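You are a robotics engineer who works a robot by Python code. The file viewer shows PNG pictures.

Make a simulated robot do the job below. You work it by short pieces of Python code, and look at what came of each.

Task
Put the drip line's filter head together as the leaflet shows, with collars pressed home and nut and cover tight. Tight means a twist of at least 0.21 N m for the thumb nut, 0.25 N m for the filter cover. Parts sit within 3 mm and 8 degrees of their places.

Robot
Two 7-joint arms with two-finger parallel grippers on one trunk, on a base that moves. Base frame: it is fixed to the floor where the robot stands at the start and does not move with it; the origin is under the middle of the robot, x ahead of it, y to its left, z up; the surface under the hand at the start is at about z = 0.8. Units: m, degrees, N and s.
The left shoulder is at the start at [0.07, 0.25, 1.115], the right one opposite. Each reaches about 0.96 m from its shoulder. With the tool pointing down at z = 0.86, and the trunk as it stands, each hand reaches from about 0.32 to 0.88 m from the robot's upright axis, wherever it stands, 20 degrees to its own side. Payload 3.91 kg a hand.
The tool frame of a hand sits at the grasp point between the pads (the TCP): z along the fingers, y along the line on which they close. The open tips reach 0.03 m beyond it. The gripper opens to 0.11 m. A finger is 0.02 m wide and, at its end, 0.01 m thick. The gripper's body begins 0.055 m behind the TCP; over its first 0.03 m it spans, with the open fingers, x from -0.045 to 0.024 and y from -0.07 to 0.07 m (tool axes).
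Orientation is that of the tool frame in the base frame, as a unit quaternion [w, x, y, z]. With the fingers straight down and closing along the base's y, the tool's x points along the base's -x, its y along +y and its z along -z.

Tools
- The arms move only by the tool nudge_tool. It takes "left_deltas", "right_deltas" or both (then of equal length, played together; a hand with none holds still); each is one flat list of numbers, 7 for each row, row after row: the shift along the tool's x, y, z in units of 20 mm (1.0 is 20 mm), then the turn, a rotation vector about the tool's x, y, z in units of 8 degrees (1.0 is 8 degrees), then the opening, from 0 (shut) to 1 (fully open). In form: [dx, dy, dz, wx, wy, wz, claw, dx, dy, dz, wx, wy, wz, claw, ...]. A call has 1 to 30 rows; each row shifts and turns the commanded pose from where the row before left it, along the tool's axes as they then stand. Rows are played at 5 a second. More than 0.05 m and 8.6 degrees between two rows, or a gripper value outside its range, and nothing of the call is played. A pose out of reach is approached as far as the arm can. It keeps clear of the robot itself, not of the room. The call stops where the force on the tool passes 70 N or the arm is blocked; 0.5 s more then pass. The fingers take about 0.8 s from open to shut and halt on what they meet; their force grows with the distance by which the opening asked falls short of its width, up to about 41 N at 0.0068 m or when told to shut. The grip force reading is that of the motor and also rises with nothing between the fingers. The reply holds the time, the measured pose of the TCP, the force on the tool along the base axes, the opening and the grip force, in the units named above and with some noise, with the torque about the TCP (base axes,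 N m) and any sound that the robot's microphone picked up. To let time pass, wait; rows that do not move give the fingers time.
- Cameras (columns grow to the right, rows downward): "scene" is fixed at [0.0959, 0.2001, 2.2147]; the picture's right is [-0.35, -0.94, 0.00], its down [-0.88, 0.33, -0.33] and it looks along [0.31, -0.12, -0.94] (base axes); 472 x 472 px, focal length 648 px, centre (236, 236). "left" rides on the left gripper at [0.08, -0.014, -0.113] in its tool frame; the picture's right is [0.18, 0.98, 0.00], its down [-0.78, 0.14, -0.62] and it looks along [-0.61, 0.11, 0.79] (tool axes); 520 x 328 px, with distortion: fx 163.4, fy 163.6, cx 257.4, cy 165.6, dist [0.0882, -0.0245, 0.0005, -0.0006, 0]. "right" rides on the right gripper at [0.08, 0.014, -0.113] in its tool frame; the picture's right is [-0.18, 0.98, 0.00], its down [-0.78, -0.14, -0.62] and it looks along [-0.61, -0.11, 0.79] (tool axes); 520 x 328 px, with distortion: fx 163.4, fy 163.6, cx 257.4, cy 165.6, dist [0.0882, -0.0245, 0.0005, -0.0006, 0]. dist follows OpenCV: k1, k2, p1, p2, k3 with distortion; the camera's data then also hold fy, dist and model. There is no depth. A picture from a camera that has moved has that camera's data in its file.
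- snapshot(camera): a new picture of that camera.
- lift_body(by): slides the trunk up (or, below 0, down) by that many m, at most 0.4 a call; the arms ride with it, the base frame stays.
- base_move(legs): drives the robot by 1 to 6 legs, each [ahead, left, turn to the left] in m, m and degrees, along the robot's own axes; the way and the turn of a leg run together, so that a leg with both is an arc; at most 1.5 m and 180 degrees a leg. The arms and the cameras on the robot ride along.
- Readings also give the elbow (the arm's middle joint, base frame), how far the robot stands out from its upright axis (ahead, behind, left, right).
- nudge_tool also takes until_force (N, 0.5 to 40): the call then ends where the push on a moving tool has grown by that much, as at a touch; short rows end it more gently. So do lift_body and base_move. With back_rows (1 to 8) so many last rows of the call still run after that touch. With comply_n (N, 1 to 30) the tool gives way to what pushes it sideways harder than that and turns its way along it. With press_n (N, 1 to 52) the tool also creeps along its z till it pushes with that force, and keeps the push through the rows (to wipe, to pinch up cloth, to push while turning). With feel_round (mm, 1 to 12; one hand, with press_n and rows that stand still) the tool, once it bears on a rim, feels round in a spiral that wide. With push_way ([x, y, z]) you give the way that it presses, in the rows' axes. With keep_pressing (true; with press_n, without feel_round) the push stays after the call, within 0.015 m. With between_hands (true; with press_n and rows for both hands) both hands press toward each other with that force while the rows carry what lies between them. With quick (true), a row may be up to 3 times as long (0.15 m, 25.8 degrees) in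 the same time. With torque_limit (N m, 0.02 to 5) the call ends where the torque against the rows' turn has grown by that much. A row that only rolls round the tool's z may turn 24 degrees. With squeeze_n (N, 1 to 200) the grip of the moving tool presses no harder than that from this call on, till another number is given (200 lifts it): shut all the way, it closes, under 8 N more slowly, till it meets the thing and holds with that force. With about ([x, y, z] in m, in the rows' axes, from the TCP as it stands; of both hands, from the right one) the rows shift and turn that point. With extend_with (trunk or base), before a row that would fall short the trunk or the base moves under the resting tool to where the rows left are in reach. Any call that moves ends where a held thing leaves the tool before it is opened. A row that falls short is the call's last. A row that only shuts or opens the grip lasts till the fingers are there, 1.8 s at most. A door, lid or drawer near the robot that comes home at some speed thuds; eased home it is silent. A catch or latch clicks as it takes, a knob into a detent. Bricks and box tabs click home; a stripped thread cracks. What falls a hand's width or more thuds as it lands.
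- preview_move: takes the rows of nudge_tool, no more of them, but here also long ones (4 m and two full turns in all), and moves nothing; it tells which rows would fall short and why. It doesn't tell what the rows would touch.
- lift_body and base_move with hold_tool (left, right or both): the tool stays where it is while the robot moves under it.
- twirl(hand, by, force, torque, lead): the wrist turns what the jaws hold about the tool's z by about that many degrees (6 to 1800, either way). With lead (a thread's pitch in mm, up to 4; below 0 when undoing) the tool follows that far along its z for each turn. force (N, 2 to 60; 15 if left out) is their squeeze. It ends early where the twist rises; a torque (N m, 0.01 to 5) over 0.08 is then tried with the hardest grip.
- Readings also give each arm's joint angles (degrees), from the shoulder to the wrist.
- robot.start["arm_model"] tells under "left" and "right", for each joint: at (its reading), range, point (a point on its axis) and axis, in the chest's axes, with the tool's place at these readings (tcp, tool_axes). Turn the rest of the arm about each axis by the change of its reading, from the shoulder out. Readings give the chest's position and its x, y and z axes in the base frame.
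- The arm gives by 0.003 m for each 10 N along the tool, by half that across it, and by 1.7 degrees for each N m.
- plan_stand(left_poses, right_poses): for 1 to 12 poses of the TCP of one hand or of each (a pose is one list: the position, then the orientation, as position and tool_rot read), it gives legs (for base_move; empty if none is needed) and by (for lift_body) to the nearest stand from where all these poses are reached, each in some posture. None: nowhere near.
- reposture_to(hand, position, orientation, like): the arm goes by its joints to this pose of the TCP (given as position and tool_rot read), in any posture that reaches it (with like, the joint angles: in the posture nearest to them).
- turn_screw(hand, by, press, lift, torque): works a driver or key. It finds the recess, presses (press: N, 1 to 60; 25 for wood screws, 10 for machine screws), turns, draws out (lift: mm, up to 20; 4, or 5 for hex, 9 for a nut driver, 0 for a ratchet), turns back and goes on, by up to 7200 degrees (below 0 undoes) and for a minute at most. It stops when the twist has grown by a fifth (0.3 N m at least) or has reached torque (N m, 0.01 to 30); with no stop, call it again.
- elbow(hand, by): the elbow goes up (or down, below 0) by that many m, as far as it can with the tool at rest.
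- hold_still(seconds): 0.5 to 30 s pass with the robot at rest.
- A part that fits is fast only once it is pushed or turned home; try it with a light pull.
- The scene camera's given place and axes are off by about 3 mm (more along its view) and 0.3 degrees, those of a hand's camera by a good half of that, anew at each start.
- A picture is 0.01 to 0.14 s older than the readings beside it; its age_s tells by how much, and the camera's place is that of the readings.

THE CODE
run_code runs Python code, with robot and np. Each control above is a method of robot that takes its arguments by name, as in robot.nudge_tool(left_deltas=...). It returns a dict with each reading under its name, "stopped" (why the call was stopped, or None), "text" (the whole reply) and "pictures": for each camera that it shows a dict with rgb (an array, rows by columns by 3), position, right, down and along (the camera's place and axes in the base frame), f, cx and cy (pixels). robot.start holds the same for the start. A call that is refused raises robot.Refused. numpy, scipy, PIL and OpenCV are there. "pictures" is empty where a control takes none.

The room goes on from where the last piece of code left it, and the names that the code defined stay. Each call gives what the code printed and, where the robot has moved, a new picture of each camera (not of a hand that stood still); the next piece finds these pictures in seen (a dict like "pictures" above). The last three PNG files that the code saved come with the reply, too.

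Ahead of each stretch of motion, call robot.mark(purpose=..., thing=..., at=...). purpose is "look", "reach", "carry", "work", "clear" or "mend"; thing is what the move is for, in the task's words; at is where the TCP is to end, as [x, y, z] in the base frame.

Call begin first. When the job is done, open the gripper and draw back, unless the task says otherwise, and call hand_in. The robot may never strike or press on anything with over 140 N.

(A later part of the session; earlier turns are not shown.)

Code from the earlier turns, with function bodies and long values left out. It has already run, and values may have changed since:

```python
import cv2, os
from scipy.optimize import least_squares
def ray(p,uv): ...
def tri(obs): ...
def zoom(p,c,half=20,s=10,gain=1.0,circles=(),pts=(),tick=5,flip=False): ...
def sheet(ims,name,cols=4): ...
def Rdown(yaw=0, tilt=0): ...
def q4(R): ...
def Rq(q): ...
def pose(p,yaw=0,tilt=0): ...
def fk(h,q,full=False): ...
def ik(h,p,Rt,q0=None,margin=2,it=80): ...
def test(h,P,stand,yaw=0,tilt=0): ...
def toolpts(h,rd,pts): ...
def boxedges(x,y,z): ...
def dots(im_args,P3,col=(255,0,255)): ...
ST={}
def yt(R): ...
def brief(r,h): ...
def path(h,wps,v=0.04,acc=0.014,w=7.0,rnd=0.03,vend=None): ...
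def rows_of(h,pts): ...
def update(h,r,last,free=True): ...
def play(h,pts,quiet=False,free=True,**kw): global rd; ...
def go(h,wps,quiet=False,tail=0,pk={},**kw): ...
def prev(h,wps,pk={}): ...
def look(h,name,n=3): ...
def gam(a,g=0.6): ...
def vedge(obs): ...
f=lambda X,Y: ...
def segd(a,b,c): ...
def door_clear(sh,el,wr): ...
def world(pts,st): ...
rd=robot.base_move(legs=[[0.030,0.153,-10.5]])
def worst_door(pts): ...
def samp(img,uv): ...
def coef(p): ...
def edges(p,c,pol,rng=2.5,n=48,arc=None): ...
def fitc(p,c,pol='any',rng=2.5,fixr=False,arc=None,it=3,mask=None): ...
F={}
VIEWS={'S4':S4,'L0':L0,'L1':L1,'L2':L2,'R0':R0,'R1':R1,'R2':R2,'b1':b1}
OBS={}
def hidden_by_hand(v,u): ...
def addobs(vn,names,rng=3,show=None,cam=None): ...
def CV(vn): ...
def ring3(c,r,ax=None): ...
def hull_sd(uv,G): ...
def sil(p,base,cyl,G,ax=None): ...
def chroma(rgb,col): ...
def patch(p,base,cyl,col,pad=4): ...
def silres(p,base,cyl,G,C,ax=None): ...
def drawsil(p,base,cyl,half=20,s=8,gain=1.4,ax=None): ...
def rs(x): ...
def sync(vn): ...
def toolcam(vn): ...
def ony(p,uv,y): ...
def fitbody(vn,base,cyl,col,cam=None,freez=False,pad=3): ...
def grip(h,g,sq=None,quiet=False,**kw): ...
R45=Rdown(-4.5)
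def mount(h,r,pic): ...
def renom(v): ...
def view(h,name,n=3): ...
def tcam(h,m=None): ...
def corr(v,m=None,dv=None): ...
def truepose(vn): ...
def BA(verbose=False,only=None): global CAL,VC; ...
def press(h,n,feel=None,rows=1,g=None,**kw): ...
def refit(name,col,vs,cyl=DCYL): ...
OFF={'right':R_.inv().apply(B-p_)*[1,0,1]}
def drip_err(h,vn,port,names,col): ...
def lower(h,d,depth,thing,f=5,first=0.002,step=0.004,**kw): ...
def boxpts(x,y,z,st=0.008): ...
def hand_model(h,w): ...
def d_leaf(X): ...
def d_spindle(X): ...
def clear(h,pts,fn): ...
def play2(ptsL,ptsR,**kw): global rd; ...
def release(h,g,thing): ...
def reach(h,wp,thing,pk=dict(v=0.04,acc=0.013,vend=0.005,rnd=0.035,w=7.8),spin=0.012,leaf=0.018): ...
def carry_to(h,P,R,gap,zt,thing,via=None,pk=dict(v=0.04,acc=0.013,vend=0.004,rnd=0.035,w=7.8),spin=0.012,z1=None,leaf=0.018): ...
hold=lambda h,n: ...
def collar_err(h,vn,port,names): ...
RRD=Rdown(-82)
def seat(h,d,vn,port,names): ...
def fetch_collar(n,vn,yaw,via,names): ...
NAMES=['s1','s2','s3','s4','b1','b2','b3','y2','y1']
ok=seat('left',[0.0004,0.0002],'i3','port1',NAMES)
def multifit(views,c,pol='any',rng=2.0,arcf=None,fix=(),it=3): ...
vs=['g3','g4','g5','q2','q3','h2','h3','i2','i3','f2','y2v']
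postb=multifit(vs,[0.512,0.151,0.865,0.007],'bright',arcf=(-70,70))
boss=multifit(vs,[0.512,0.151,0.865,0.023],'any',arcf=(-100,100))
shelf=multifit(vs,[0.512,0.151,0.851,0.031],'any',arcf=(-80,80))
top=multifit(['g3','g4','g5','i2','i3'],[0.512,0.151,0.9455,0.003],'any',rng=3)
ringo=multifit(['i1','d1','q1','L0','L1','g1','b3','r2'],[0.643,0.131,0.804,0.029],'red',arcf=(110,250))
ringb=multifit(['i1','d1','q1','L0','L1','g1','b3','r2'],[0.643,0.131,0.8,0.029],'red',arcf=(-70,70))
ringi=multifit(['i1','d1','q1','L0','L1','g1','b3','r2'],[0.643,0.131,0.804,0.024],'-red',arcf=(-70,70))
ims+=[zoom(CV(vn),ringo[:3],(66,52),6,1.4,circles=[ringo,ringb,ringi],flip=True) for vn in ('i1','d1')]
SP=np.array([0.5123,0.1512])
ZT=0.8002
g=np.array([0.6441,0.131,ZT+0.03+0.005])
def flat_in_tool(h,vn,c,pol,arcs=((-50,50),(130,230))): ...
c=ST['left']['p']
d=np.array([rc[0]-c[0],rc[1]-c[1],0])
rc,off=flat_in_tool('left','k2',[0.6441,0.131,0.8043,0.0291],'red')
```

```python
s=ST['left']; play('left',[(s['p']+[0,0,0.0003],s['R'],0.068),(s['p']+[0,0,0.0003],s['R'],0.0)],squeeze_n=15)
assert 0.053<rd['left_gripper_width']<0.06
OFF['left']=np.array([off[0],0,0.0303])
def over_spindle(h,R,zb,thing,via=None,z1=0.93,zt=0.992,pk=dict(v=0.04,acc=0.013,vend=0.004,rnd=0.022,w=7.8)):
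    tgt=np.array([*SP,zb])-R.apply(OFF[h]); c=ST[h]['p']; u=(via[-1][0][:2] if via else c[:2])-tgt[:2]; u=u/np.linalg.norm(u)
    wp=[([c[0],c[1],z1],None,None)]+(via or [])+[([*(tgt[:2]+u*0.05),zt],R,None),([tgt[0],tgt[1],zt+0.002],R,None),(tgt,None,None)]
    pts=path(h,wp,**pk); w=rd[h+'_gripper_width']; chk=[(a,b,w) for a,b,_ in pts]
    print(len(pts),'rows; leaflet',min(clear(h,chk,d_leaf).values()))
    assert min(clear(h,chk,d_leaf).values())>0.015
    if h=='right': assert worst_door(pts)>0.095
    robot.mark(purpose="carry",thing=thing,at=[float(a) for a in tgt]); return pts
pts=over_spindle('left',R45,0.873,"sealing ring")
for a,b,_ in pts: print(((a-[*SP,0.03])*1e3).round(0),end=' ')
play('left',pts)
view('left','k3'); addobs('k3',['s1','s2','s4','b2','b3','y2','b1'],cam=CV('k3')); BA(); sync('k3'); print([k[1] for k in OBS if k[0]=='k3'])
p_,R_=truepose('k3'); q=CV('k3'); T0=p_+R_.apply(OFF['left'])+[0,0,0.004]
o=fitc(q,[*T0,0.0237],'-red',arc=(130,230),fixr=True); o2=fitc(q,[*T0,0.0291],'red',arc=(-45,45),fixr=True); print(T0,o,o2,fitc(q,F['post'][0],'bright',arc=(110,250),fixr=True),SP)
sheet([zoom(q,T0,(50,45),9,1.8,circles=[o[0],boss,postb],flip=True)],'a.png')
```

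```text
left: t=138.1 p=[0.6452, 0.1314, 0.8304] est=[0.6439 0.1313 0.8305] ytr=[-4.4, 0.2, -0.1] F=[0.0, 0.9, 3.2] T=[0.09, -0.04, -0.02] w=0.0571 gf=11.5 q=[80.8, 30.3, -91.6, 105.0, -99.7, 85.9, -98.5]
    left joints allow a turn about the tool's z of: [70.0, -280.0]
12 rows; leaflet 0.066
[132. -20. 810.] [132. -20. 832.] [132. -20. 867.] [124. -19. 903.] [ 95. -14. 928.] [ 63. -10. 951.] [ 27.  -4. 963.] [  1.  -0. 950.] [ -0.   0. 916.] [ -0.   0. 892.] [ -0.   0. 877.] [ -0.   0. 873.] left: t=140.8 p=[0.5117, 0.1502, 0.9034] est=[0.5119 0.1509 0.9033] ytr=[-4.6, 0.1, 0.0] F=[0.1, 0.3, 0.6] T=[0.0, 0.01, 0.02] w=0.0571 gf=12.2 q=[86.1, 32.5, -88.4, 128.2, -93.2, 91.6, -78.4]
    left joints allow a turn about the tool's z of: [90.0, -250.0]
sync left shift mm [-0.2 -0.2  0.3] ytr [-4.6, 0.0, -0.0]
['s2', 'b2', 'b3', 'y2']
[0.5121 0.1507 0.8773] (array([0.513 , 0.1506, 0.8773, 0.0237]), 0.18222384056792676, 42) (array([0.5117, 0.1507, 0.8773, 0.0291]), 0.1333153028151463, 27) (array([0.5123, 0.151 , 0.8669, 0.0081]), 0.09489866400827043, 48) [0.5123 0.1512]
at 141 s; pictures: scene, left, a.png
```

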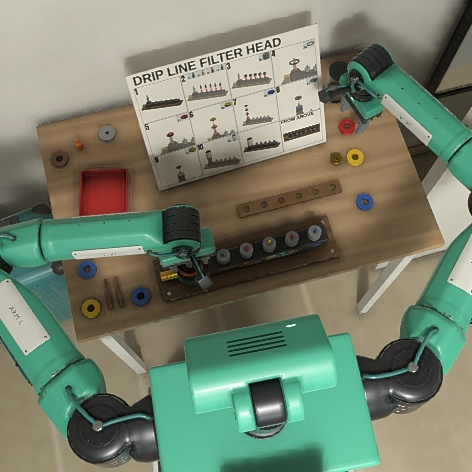

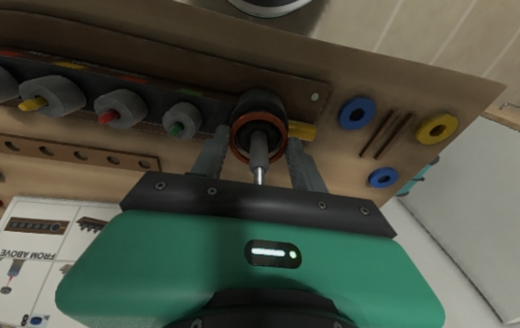

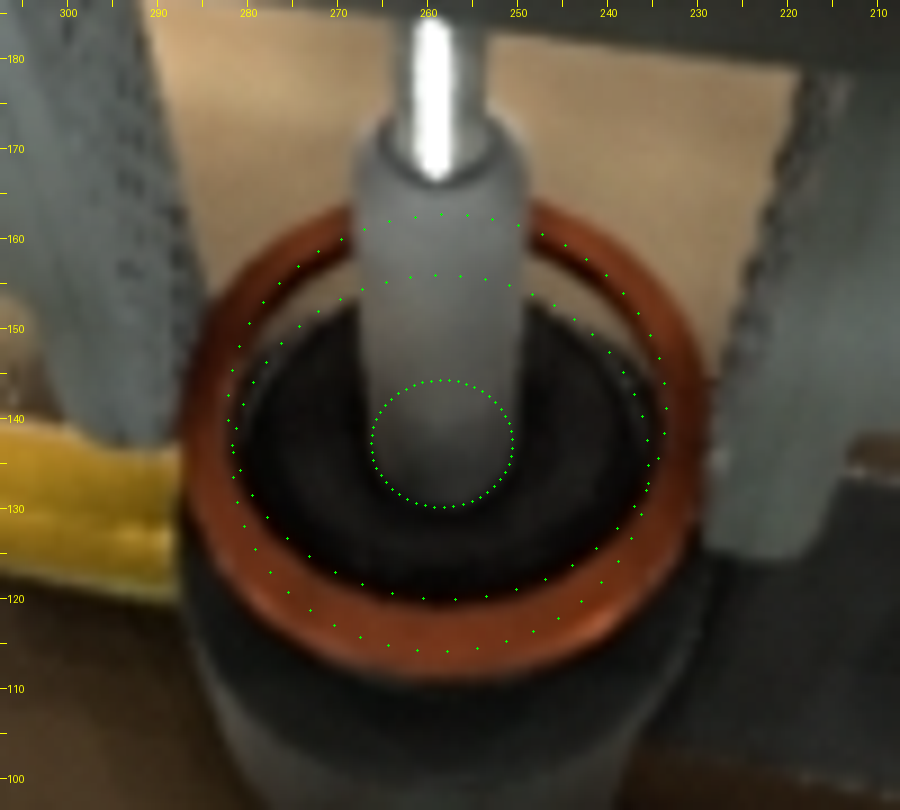

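```python
lower('left',[0.0002,0.0004],0.0122,"sealing ring",first=0.001,step=0.002,f=2.5)
view('left','k4'); addobs('k4',['s1','s2','s4','b2','b3','y2','b1'],cam=CV('k4')); BA(); sync('k4')
p_,R_=truepose('k4'); q=CV('k4'); T0=p_+R_.apply(OFF['left']); print('ring bottom',T0)
sheet([zoom(q,T0,(50,45),9,2.2,flip=True)],'a.png')
```

```text
left: t=142.5 p=[0.512, 0.1516, 0.8911] est=[0.5119 0.1512 0.8914] ytr=[-4.6, 0.1, 0.0] F=[-0.1, -0.6, -0.2] T=[0.03, -0.01, 0.02] w=0.0571 gf=12.6 q=[84.9, 32.7, -89.4, 128.1, -94.9, 90.9, -78.7]
    left joints allow a turn about the tool's z of: [90.0, -250.0]
went down 0.0125
sync left shift mm [ 0.5  0.2 -0.1] ytr [-4.5, 0.0, -0.0]
ring bottom [0.5128 0.1514 0.861 ]
at 143 s; pictures: scene, left, a.png
```

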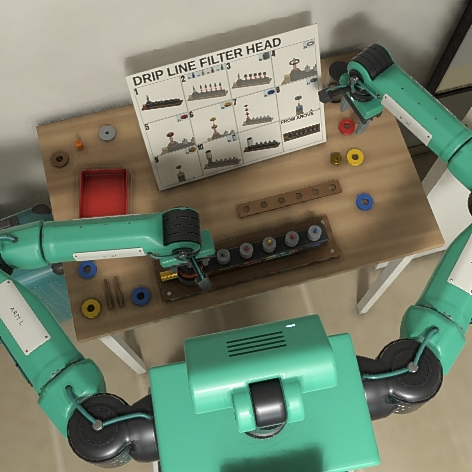

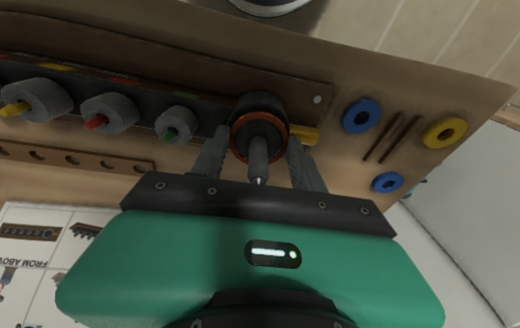

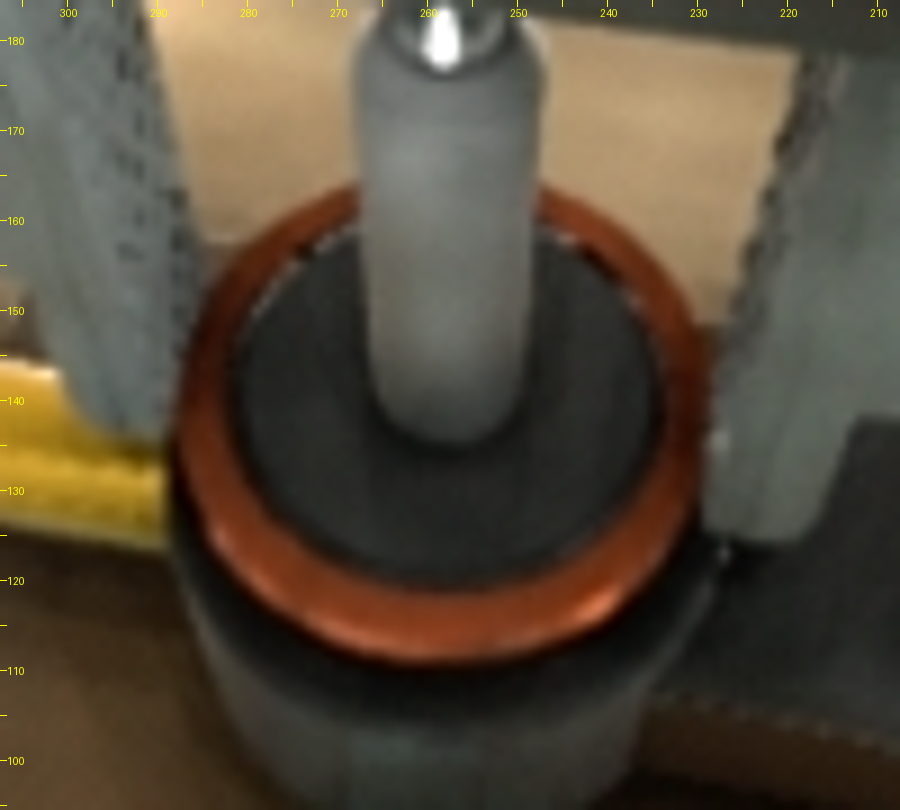

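```python
release('left',0.066,"sealing ring"); brief(rd,'left')
view('left','k5'); addobs('k5',['s1','s2','s4','b2','b3','y2','b1'],cam=CV('k5')); BA(); sync('k5'); q=CV('k5')
for z in (0.852,0.854,0.856,0.858): print(z,fitc(q,[*SP,z,0.0287],'red',arc=(120,240),fixr=True,rng=4))
sheet([zoom(q,T0,(50,45),9,2.2,circles=[(*SP,0.852,0.0287)],flip=True)],'a.png')
```

```text
left: t=143.1 p=[0.5122, 0.1521, 0.8914] est=[0.5124 0.1515 0.8913] ytr=[-4.6, -0.0, 0.1] F=[-0.2, -0.1, -0.6] T=[0.02, -0.01, 0.0] w=0.0661 gf=0.0 q=[85.0, 32.7, -89.4, 128.0, -94.8, 90.9, -78.8]
    left_mean force: [0.02, 0.08, -0.21] | right_mean force: [0.03, 0.02, 0.0] | left joints allow a turn about the tool's z of: [90.0, -250.0]
sync left shift mm [0.3 0.3 0.4] ytr [-4.6, -0.1, 0.1]
0.852 (array([0.5114, 0.1512, 0.852 , 0.0287]), 0.3313107091507356, 35)
0.854 (array([0.5108, 0.1513, 0.854 , 0.0287]), 0.29758110139939664, 37)
0.856 (array([0.5102, 0.1512, 0.856 , 0.0287]), 0.2598199038416757, 37)
0.858 (array([0.5096, 0.1511, 0.858 , 0.0287]), 0.24736531810371876, 35)
at 143 s; pictures: scene, left, a.png
```

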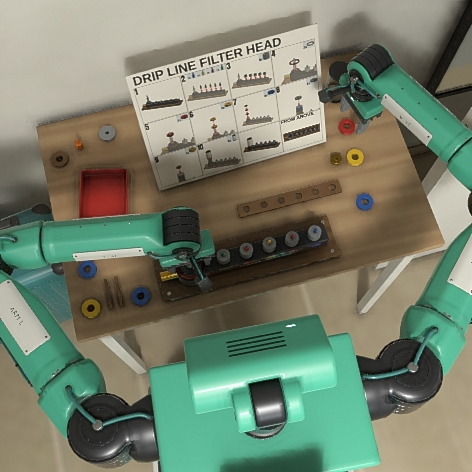

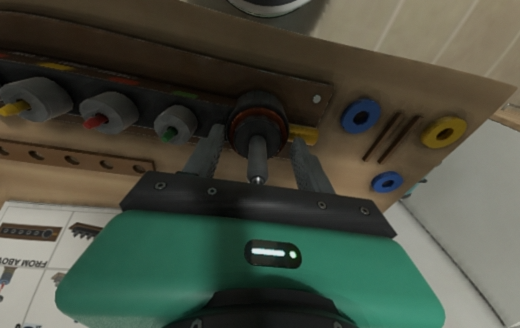

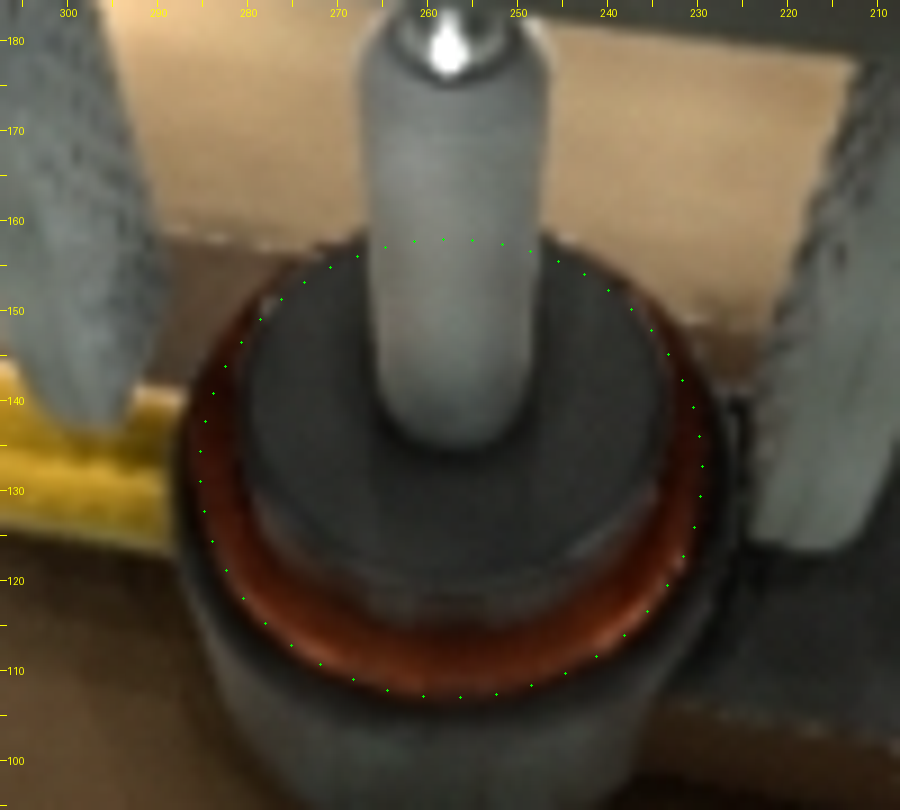

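```python
addobs('rr1',['nut','y1','b1'],cam=CV('rr1')); BA()
DISC={}
for n,c,pol,vs in [('r1',(0.7263,-0.3251),'red',['rr1','R0','R1','R2','S0']),('y1',(0.644,-0.3115),'yellow',['rr1','r1','R0','R1','R2']),('b1',(0.530,-0.2846),'blue',['rr1','b3','r2','R0','R2','rp1','e2']),
    ('y2',(0.5124,0.3863),'yellow',['y1v','h1','k3','k4','L0','g3']),('b2',(0.6016,0.3683),'blue',['q1','i1','L0','L1','k3','k4']),('b3',(0.5,0.2756),'blue',['y1v','h1','k3','k4','g3','L0']),('grey',(0.9175,0.2256),'grey',['g1','g2','e1','L2','L1']),('nut',(0.653,-0.2655),'yellow',['rr1','R0','R1','R2','rp1'])]:
    r0=0.014 if n=='nut' else 0.0208; print(n)
    t_=multifit(vs,[*c,0.808,r0],pol,arcf=(110,250),rng=3); b_=multifit(vs,[*t_[:2],0.8002,t_[3]],pol,arcf=(-70,70),fix=(2,))
    h_=multifit(vs,[*t_[:3],0.004 if n in('nut','grey') else 0.0085],'any',arcf=(-70,70),fix=(2,))
    DISC[n]=t_
sheet([zoom(CV(vn),DISC[n][:3],(44,40),6,1.4,circles=[DISC[n]],flip=True) for n,vn in (('r1','rr1'),('y1','rr1'),('b1','rr1'),('y2','y1v'),('b2','i1'),('b3','y1v'),('grey','e1'),('nut','rr1'))],'a.png',3)
```

```text
r1
[ 0.7273 -0.3259  0.8093  0.0197] med 0.11 inl 225 / 231
[ 0.7271 -0.3262  0.8002  0.0196] med 0.17 inl 228 / 228
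[ 0.7273 -0.3266  0.8093  0.0094] med 0.11 inl 221 / 236
y1
[ 0.6439 -0.3108  0.8096  0.0189] med 0.1 inl 235 / 239
[ 0.6439 -0.3109  0.8002  0.0195] med 0.24 inl 222 / 239
[ 0.6438 -0.3107  0.8096  0.0092] med 0.22 inl 234 / 240
b1
[ 0.5306 -0.2843  0.8083  0.0202] med 0.1 inl 336 / 336
[ 0.5304 -0.2844  0.8002  0.0198] med 0.13 inl 336 / 336
[ 0.5306 -0.2842  0.8083  0.0087] med 0.09 inl 332 / 334
y2
[0.5126 0.387  0.8084 0.0198] med 0.2 inl 257 / 280
[0.5129 0.3861 0.8002 0.0193] med 0.19 inl 250 / 263
[0.5126 0.3865 0.8084 0.0085] med 0.08 inl 288 / 288
b2
[0.6017 0.3684 0.8087 0.0202] med 0.09 inl 288 / 288
[0.6012 0.3684 0.8002 0.0193] med 0.15 inl 280 / 284
[0.6013 0.3682 0.8087 0.0085] med 0.1 inl 283 / 288
b3
[0.5006 0.2757 0.8083 0.0201] med 0.07 inl 264 / 264
[0.5006 0.2756 0.8002 0.02  ] med 0.09 inl 272 / 278
[0.5005 0.2756 0.8083 0.0086] med 0.12 inl 277 / 288
grey
[0.9171 0.2261 0.8071 0.0201] med 0.09 inl 240 / 240
[0.9173 0.2263 0.8002 0.019 ] med 0.58 inl 121 / 212
[0.9171 0.2262 0.8071 0.0041] med 0.09 inl 240 / 240
nut
[ 0.6529 -0.2651  0.8148  0.0127] med 0.14 inl 236 / 240
[ 0.6525 -0.2658  0.8002  0.0117] med 0.3 inl 173 / 229
[ 0.6531 -0.265   0.8148  0.0044] med 0.12 inl 240 / 240
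at 143 s; pictures: a.png
```

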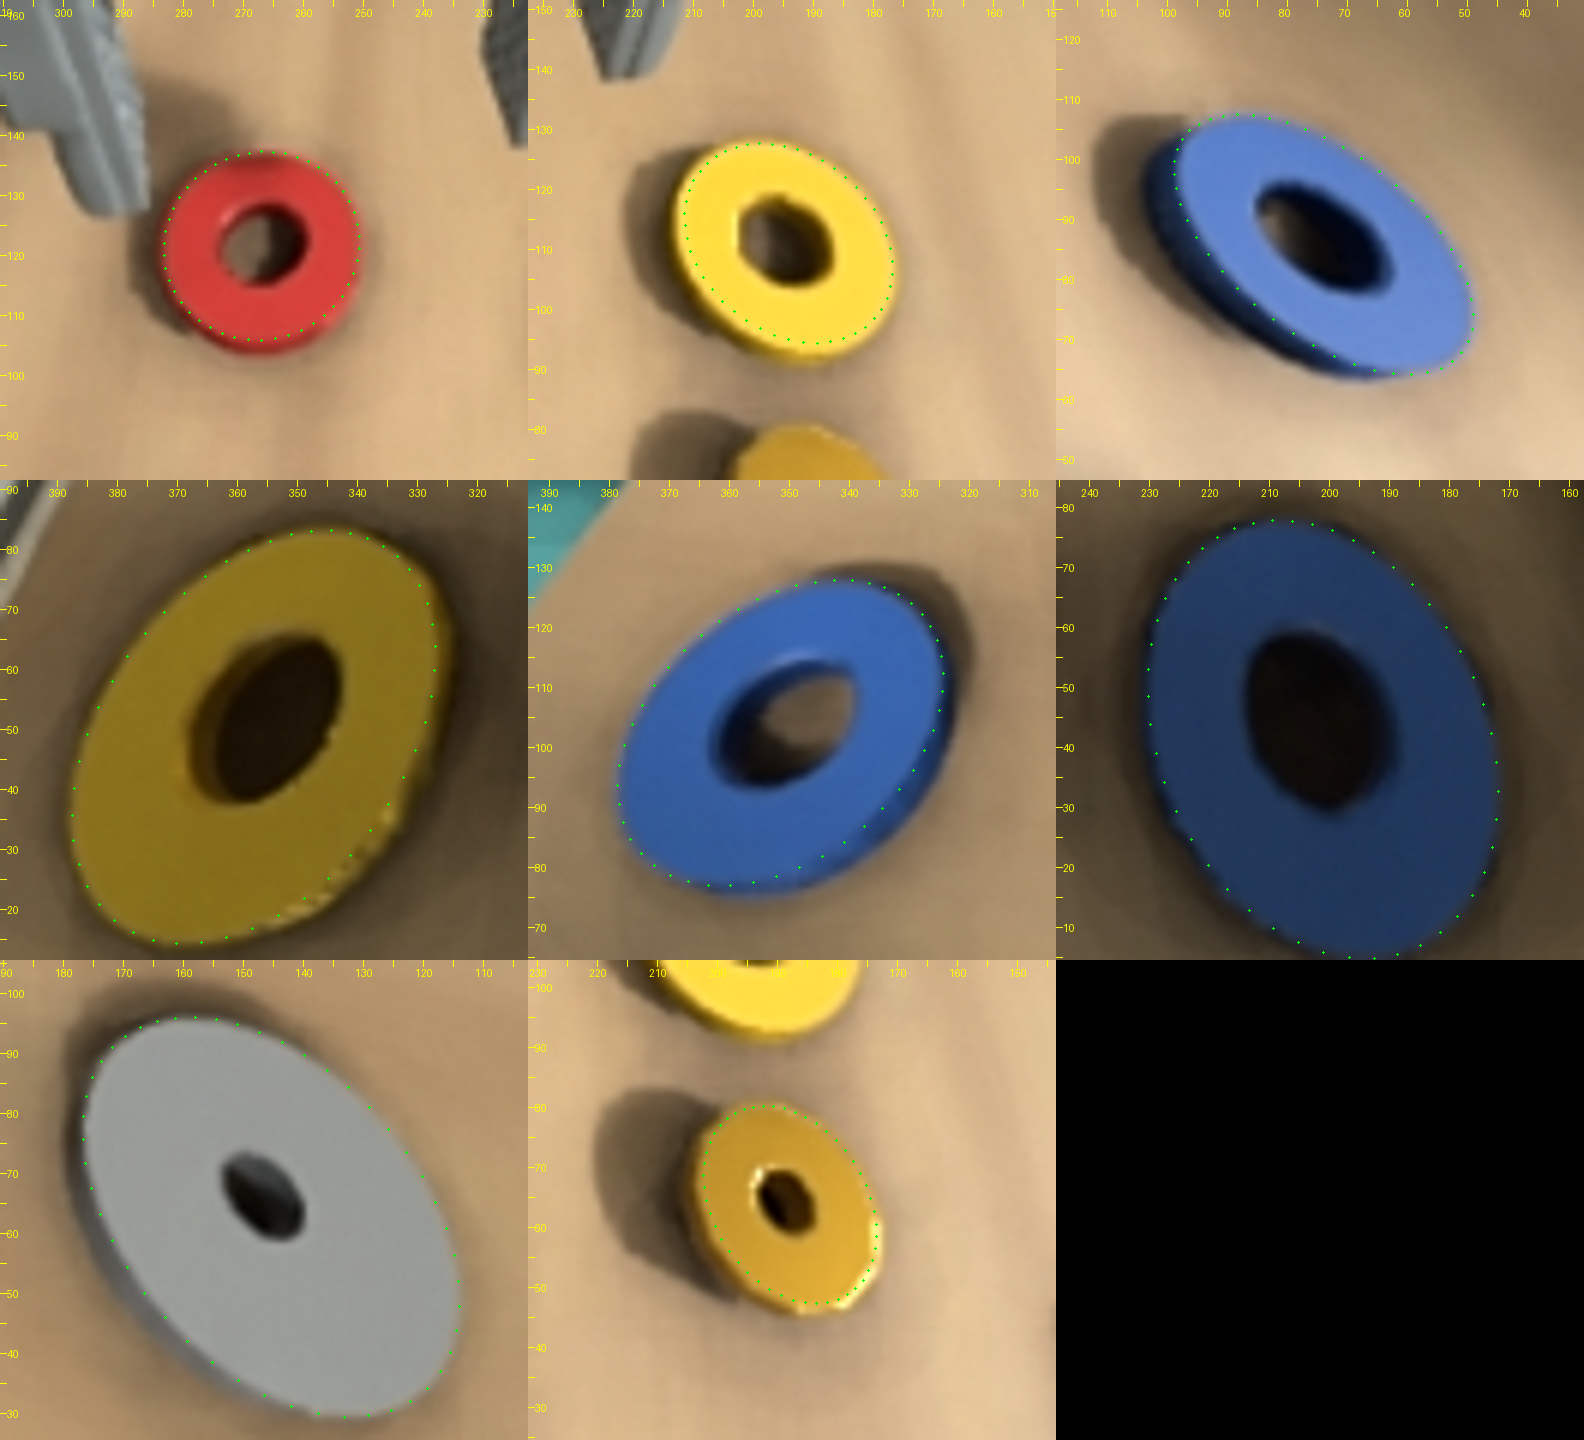

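```python
for n,v in DISC.items():
    if n not in ('nut','grey'): DISC[n]=np.array([v[0],v[1],0.8083,0.0201])
DISC['r1'][:2]=[0.7271,-0.3259]; DISC['y2'][:2]=[0.5127,0.3865]; DISC['b2'][:2]=[0.6014,0.3683]
COL={'r1':'red','y1':'yellow','y2':'yellow','b1':'blue','b2':'blue','b3':'blue','grey':'grey','nut':'yellow'}
PK=dict(v=0.04,acc=0.013,vend=0.004,rnd=0.03,w=7.8)
def pts_to_disc(h,n,yaw,via,op=0.054,zg=0.8322,leave=True,ztop=0.988):
    c=ST[h]['p']; g=np.array([*DISC[n][:2],zg])
    wp=([([c[0],c[1],ztop+0.012],None,None)] if leave else [])+via+[([g[0],g[1],0.885],Rdown(yaw),op),(g,None,None)]
    return path(h,wp,**PK)
def chk(h,pts,w=None,leaf=0.015):
    c_=[(a,b,w or g) for a,b,g in pts]; ca=min(clear(h,c_,d_leaf).values()); cb=clear(h,c_,d_spindle)
    print(h,len(pts),'rows; leaflet',ca,'spindle',cb,'door',worst_door(pts) if h=='right' else ''); assert ca>leaf
    if h=='right': assert worst_door(pts)>0.095
def hands_gap(pL,pR):
    n=max(len(pL),len(pR)); out=[]
    from scipy.spatial import cKDTree
    for i in range(n):
        X=[]
        for h,P_ in (('left',pL),('right',pR)):
            a,b,g=P_[min(i,len(P_)-1)]; M=np.vstack(list(hand_model(h,max(g,0.04)).values())+[ring3([0,0,z],0.06) for z in (-0.16,-0.19,-0.22)]); X.append(a+b.apply(M))
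        out.append(cKDTree(X[0]).query(X[1])[0].min())
    return round(float(min(out)),3)
ptsL=pts_to_disc('left','y2',55,[([0.53,0.30,0.985],Rdown(25),0.056)])
ptsR=path('right',[([*DISC['r1'][:2],0.86],RRD,0.054),([*DISC['r1'][:2],0.8322],None,None)],v=0.02,acc=0.008,vend=0.004)
chk('left',ptsL); chk('right',ptsR)
robot.mark(purpose="reach",thing="red and yellow filter discs",at=[float(a) for a in ptsR[-1][0]])
play2(ptsL,ptsR)
def disc_off(h,vn,n,names):
    view(h,vn); addobs(vn,names,cam=CV(vn)); BA(); sync(vn); q=CV(vn); p_,R_=truepose(vn); c=DISC[n]
    a=np.degrees(np.arctan2(*(q['position']-c[:3])[1::-1]))
    o=fitc(q,c,COL[n],rng=3,fixr=True,arc=(a+115,a+245)); oh=fitc(q,[*o[0][:3],0.0043 if n in('nut','grey') else 0.0086],'any',fixr=True,arc=(a-70,a+70))
    off=R_.inv().apply(np.array([*(o[0][:2]+oh[0][:2])/2,ZT])-p_); print(n,o[0],oh[0],'bottom in tool',off,[k[1] for k in OBS if k[0]==vn])
    OFF[h]=off*[1,0,1]; return off,zoom(q,c[:3],(44,40),6,1.4,circles=[o[0],oh[0]],flip=True)
oL,iL=disc_off('left','m1','y2',['b2','b3','s1','s2']); oR,iR=disc_off('right','n1','r1',['y1','nut','b1'])
sheet([iL,iR],'a.png')
```

```text
left 16 rows; leaflet 0.209 spindle {'body': 0.002, 'fing': 0.019, 'wrist': 0.074, 'cam': 0.09, 'j6': 0.082} door 
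right 6 rows; leaflet 0.024 spindle {'body': 0.478, 'fing': 0.491, 'wrist': 0.476, 'cam': 0.412, 'j6': 0.462} door 0.107
left: t=147.7 p=[0.5112, 0.386, 0.8311] est=[0.5122 0.3863 0.8318] ytr=[55.0, -0.4, -0.2] F=[-0.6, 0.3, 0.2] T=[-0.04, 0.01, 0.01] w=0.0539 gf=0.0 q=[72.3, 75.3, -90.7, 138.6, -106.5, 81.2, -49.7]
    left joints allow a turn about the tool's z of: [120.0, -220.0] | right joints allow a turn about the tool's z of: [250.0, -90.0]
right: t=147.7 p=[0.7277, -0.3242, 0.8332] est=[ 0.7272 -0.3255  0.8324] ytr=[-81.9, -0.4, -0.2] F=[0.0, -0.8, -0.5] T=[-0.01, 0.01, 0.02] w=0.0537 gf=0.0 q=[80.0, 43.3, -87.0, 71.8, -95.4, 84.0, -80.1]
    left joints allow a turn about the tool's z of: [120.0, -220.0] | right joints allow a turn about the tool's z of: [250.0, -90.0]
sync left shift mm [-0.1  0.1 -0.7] ytr [55.1, -0.4, -0.2]
y2 [0.5123 0.3868 0.8083 0.0201] [0.512  0.3864 0.8083 0.0086] bottom in tool [-0.0003  0.0002  0.031 ] ['b2']
sync right shift mm [0.1 1.6 0.7] ytr [-81.9, -0.4, -0.2]
r1 [ 0.7275 -0.3257  0.8083  0.0201] [ 0.7272 -0.3256  0.8083  0.0086] bottom in tool [-0.002  -0.0001  0.0329] ['nut']
at 148 s; pictures: scene, right, left, a.png
```

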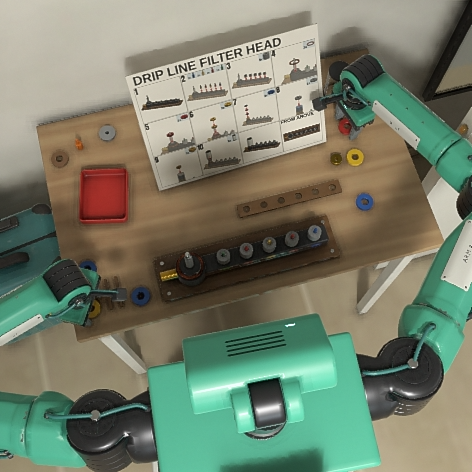

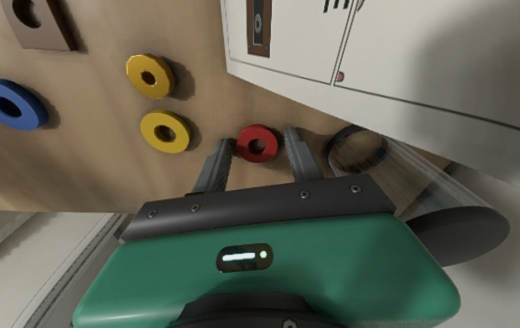

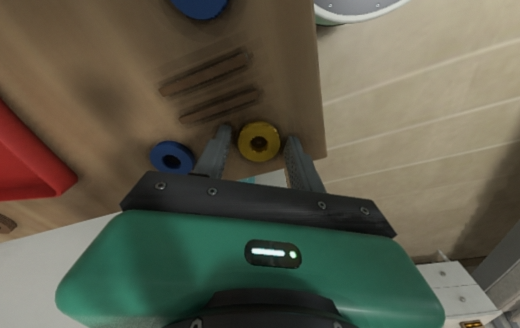

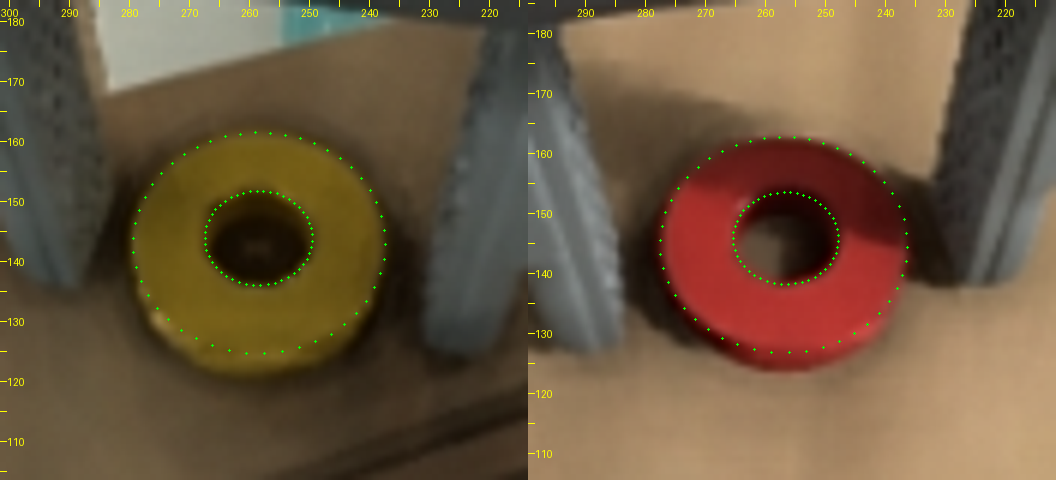

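```python
def both_grip(gL,gR,sq=25):
    return play2([(ST['left']['p'],ST['left']['R'],gL)],[(ST['right']['p'],ST['right']['R'],gR)],squeeze_n=sq)
robot.mark(purpose="reach",thing="red and yellow filter discs",at=[float(a) for a in ST['right']['p']])
both_grip(0.0,0.0); assert all(0.036<rd[h+'_gripper_width']<0.042 for h in ('left','right'))
def pts_to_spindle(h,R,via,zb=0.926,z1=0.885,zap=0.956):
    top_=np.array([*SP,zap])-R.apply(OFF[h]); c=ST[h]['p']; u=(np.array(via[-1][0][:2]) if via else c[:2])-top_[:2]; u=u/np.linalg.norm(u)
    wp=[([c[0],c[1],z1],None,None)]+via+[([*(top_[:2]+u*0.06),top_[2]+0.012],R,None),(top_+[0,0,0.016],R,None),(top_,None,None)]
    pts=path(h,wp,v=0.04,acc=0.012,vend=0.007,rnd=0.035,w=7.8); g=ST[h]['g']
    if zb<zap:
        n=max(1,int(np.ceil((zap-zb)/0.011))); pts+=[(top_-[0,0,z],R,g) for z in np.linspace(0,zap-zb,n+1)[1:]]
    return pts
pts=pts_to_spindle('right',RRD,[([0.62,-0.2,0.95],None,None)]); chk('right',pts,0.04)
print([((a+b.apply(OFF['right'])-[*SP,0])*1e3).round(0).tolist() for a,b,_ in pts[-9:]],hands_gap(hold('left',1),pts))
robot.mark(purpose="carry",thing="red filter disc",at=[float(a) for a in pts[-1][0]])
play('right',pts)
for k in range(5): F['k%d'%(k+1)]=([*F['port%d'%(k+1)][0][:2],0.8724,0.0142],'bright')
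def disc_err(h,vn,n,names):
    view(h,vn); addobs(vn,names,cam=CV(vn)); BA(); sync(vn); q=CV(vn); p_,R_=truepose(vn); B0=p_+R_.apply(OFF[h]); th=DISC[n][2]-ZT
    a=np.degrees(np.arctan2(*(q['position']-B0)[1::-1])); T0=B0+[0,0,th]
    oh=fitc(q,[*T0,0.0043 if n in('nut','grey') else 0.0086],'any',fixr=True,arc=(a-70,a+70),rng=1.5); o=fitc(q,[*T0,DISC[n][3]],COL[n],fixr=True,arc=(a+115,a+245),rng=1.5); st=fitc(q,F['stud'][0],'any',rng=1.5,fixr=True)
    print([k[1] for k in OBS if k[0]==vn],'bottom',B0,'\n hole',oh,'\n rim',o,'\n stud',st,SP)
    sheet([zoom(q,T0,(40,40),9,1.5,circles=[[*T0,DISC[n][3]],F['stud'][0]],flip=True)],'a.png')
    return SP-B0[:2]
NS=['s1','s2','s3','s4','b1','b2','b3','y1','nut']
e=disc_err('right','n2','r1',NS); print(e)
```

```text
left: t=148.7 p=[0.5112, 0.3859, 0.8311] est=[0.5119 0.3864 0.8311] ytr=[55.0, -0.2, -0.0] F=[-0.3, -0.3, -0.7] T=[-0.01, 0.0, -0.02] w=0.0387 gf=23.3 q=[72.3, 75.0, -90.7, 138.6, -106.6, 81.8, -49.5]
    left_mean force: [0.11, 0.0, 0.04] | right_mean force: [-0.15, -0.15, 0.29] | left joints allow a turn about the tool's z of: [120.0, -220.0] | right joints allow a turn about the tool's z of: [250.0, -90.0]
right: t=148.7 p=[0.7277, -0.3255, 0.832] est=[ 0.7274 -0.3242  0.8329] ytr=[-81.9, -0.2, 0.0] F=[0.4, -0.5, 0.8] T=[-0.02, 0.0, 0.01] w=0.0388 gf=23.8 q=[79.9, 43.3, -87.0, 71.9, -95.6, 83.8, -80.1]
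    left_mean force: [0.11, 0.0, 0.04] | right_mean force: [-0.15, -0.15, 0.29] | left joints allow a turn about the tool's z of: [120.0, -220.0] | right joints allow a turn about the tool's z of: [250.0, -90.0]
right 22 rows; leaflet 0.016 spindle {'body': 0.061, 'fing': 0.013, 'wrist': 0.13, 'cam': 0.142, 'j6': 0.141} door 0.11
[[31.0, -102.0, 960.0], [20.0, -65.0, 966.0], [10.0, -32.0, 970.0], [2.0, -7.0, 971.0], [0.0, 0.0, 963.0], [0.0, 0.0, 956.0], [0.0, 0.0, 946.0], [0.0, 0.0, 936.0], [0.0, 0.0, 926.0]] 0.072
right: t=154.1 p=[0.5132, 0.1524, 0.9567] est=[0.5124 0.1529 0.9582] ytr=[-82.0, -0.1, -0.1] F=[-0.7, -0.1, -0.5] T=[0.0, 0.0, -0.03] w=0.0388 gf=22.9 q=[90.3, 7.9, -86.1, 111.2, -88.5, 93.5, -5.3]
    right joints allow a turn about the tool's z of: [180.0, -160.0]
sync right shift mm [ 0.5  0.5 -1.9] ytr [-82.0, -0.0, -0.1]
['s1', 's2'] bottom [0.5132 0.1514 0.9234] 
 hole (array([0.5137, 0.1522, 0.9315, 0.0086]), 0.10910493252703997, 46) 
 rim (array([0.5134, 0.1517, 0.9315, 0.0201]), 0.1293126595349619, 48) 
 stud (array([0.5124, 0.1507, 0.9451, 0.003 ]), 0.11986837278928868, 34) [0.5123 0.1512]
[-0.0009 -0.0002]
at 154 s; pictures: scene, right, left, a.png
```

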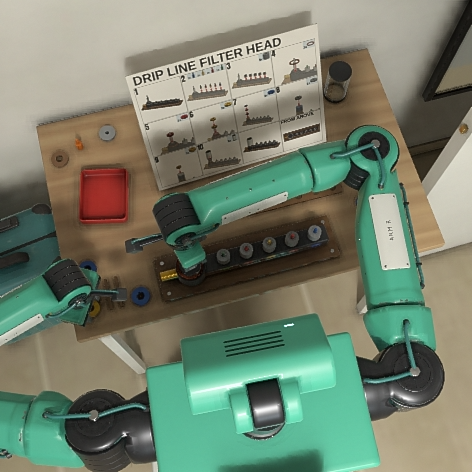

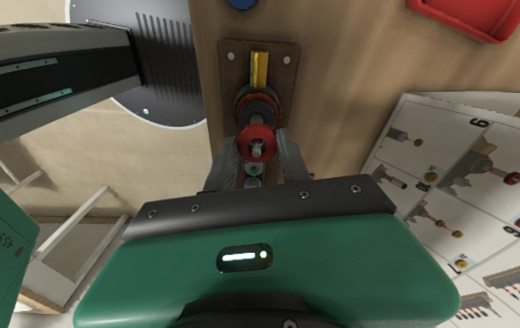

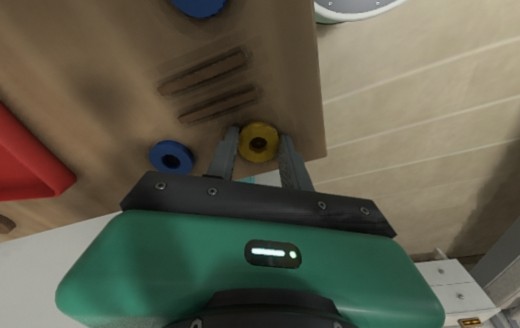

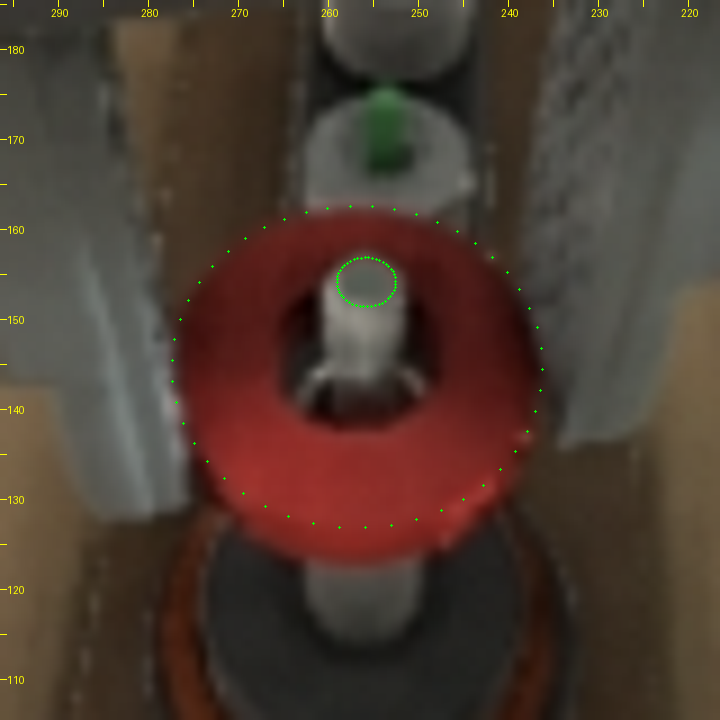

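```python
def slide(h,d,zseat,thing,vn,names,f=6):
    B0=ST[h]['p']+ST[h]['R'].apply(OFF[h]); depth=B0[2]-zseat+0.003
    c=ST[h]['p']; d=np.array([d[0],d[1],0]); zs=np.r_[0.001,np.linspace(0.006,depth-0.006,max(2,int((depth-0.012)/0.005)+1)),depth-0.003,depth] if depth>0.016 else np.linspace(0.0005,depth,6)
    robot.mark(purpose="carry",thing=thing,at=[float(a) for a in c+d+[0,0,-depth+0.003]])
    play(h,[(c+d+[0,0,-z],ST[h]['R'],ST[h]['g']) for z in zs],until_force=f)
    view(h,vn); addobs(vn,names,cam=CV(vn)); BA(); sync(vn)
    B0=ST[h]['p']+ST[h]['R'].apply(OFF[h]); print('bottom at',B0,'seat',zseat)
    sheet([zoom(VIEWS[vn],(257,145),(55,50),7,1.6,flip=True)],'a.png'); return abs(B0[2]-zseat)<0.0025
print(slide('right',[-0.0011,-0.0007],0.8665,"red filter disc",'n3',NS))
```

```text
right: t=157.6 p=[0.5111, 0.1522, 0.9004] est=[0.5111 0.1522 0.9004] ytr=[-82.0, 0.0, 0.0] F=[0.6, -1.1, -0.1] T=[0.0, -0.06, -0.02] w=0.0388 gf=23.3 q=[85.9, 8.1, -91.0, 111.5, -94.5, 90.0, -5.2]
    right joints allow a turn about the tool's z of: [180.0, -160.0] | stopped in row 13 (right hand): the force on the tool changed by as much as was asked; the commanded pose now lies on the row's line, as far along as the tool got
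sync right shift mm [ 0.   0.8 -0.3] ytr [-82.0, 0.0, -0.0]
bottom at [0.5114 0.151  0.8672] seat 0.8665
True
at 158 s; pictures: scene, right, a.png
```

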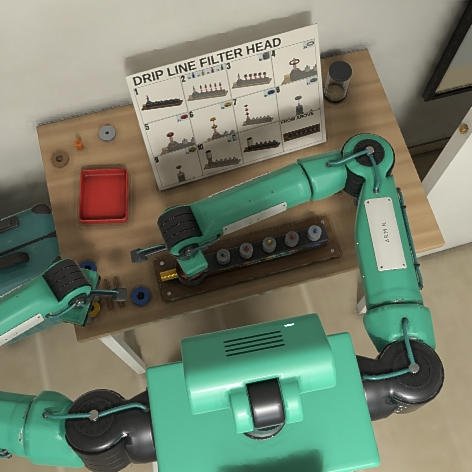

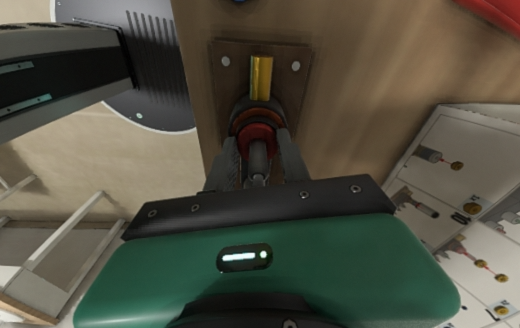

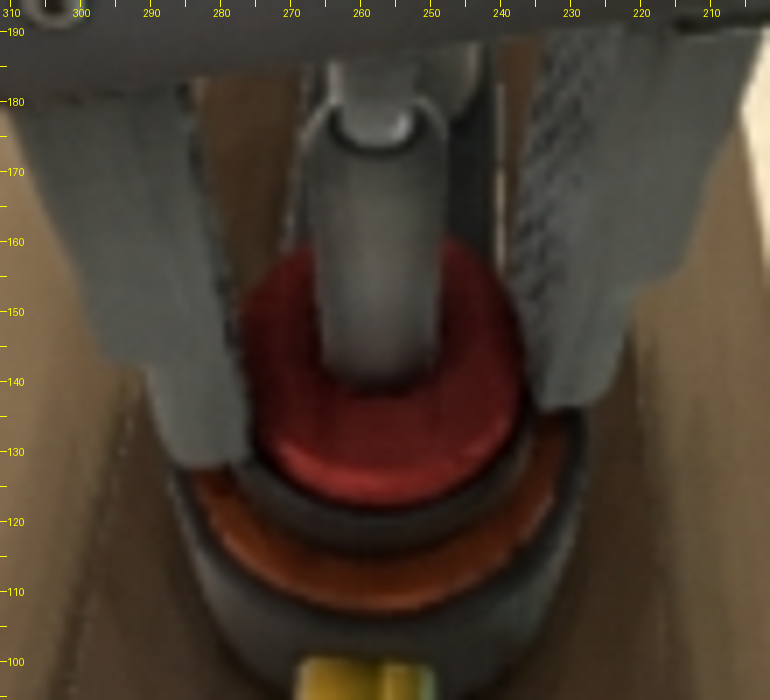

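```python
def swap(hl,ptsLeave,hc,ptsCome,thing,mingap=0.06):
    for dly in range(0,14):
        pc=hold(hc,dly)+ptsCome; pL,pR=(ptsLeave,pc) if hl=='left' else (pc,ptsLeave)
        gp=hands_gap(pL,pR)
        g0=hands_gap(pL[:1],pR[:1])
        if gp>=min(mingap,g0-0.002): break
    print('delay',dly,'gap',gp,'rows',max(len(pL),len(pR))); assert gp>0.03 and max(len(pL),len(pR))<=30
    robot.mark(purpose="carry",thing=thing,at=[float(a) for a in ptsCome[-1][0]]); return play2(pL,pR)
release('right',0.054,"red filter disc")
pR=pts_to_disc('right','y1',-82,[([0.56,-0.05,0.975],None,None)]); chk('right',pR)
pL=pts_to_spindle('left',Rdown(20),[]); chk('left',pL,0.04)
swap('right',pR,'left',pL,"yellow filter disc")
oR,iR=disc_off('right','n4','y1',['nut','b1','s3']); sheet([iR],'b.png')
NS=['s1','s2','s3','s4','b1','b2','b3']
e=disc_err('left','m2','y2',NS); print(e)
```

```text
right 20 rows; leaflet 0.037 spindle {'body': 0.011, 'fing': 0.019, 'wrist': 0.082, 'cam': 0.099, 'j6': 0.091} door 0.118
left 15 rows; leaflet 0.224 spindle {'body': 0.059, 'fing': 0.013, 'wrist': 0.128, 'cam': 0.123, 'j6': 0.139} door 
delay 1 gap 0.063 rows 20
left: t=163.1 p=[0.5122, 0.1493, 0.9552] est=[0.5121 0.1505 0.9564] ytr=[20.0, 0.3, 0.2] F=[0.6, 0.0, -0.7] T=[-0.01, 0.0, 0.01] w=0.0387 gf=23.2 q=[86.8, 31.9, -83.3, 127.8, -89.3, 96.0, -53.5]
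    left joints allow a turn about the tool's z of: [110.0, -220.0] | right joints allow a turn about the tool's z of: [240.0, -100.0]
right: t=163.1 p=[0.6442, -0.3109, 0.8339] est=[ 0.644  -0.3108  0.8328] ytr=[-82.0, -0.1, -0.1] F=[1.2, 0.2, -0.7] T=[0.0, -0.02, 0.0] w=0.0539 gf=0.0 q=[75.5, 53.8, -84.2, 91.5, -98.8, 84.2, -70.9]
    left joints allow a turn about the tool's z of: [110.0, -220.0] | right joints allow a turn about the tool's z of: [240.0, -100.0]
sync right shift mm [ 0.4 -0.5  1. ] ytr [-81.9, -0.1, -0.1]
y1 [ 0.6439 -0.3102  0.8083  0.0201] [ 0.6442 -0.3103  0.8083  0.0086] bottom in tool [ 0.0011 -0.0001  0.0336] ['nut', 'b1']
sync left shift mm [ 0.6 -1.  -0.2] ytr [20.1, 0.3, 0.4]
['s2', 'b2'] bottom [0.5131 0.1499 0.9253] 
 hole (array([0.5139, 0.1492, 0.9334, 0.0086]), 0.2470448482075033, 31) 
 rim (array([0.5137, 0.1502, 0.9334, 0.0201]), 0.1118965543548488, 46) 
 stud (array([0.5123, 0.1508, 0.9451, 0.003 ]), 0.11258171892331093, 32) [0.5123 0.1512]
[-0.0008  0.0013]
at 163 s; pictures: scene, right, left, b.png, a.png
```

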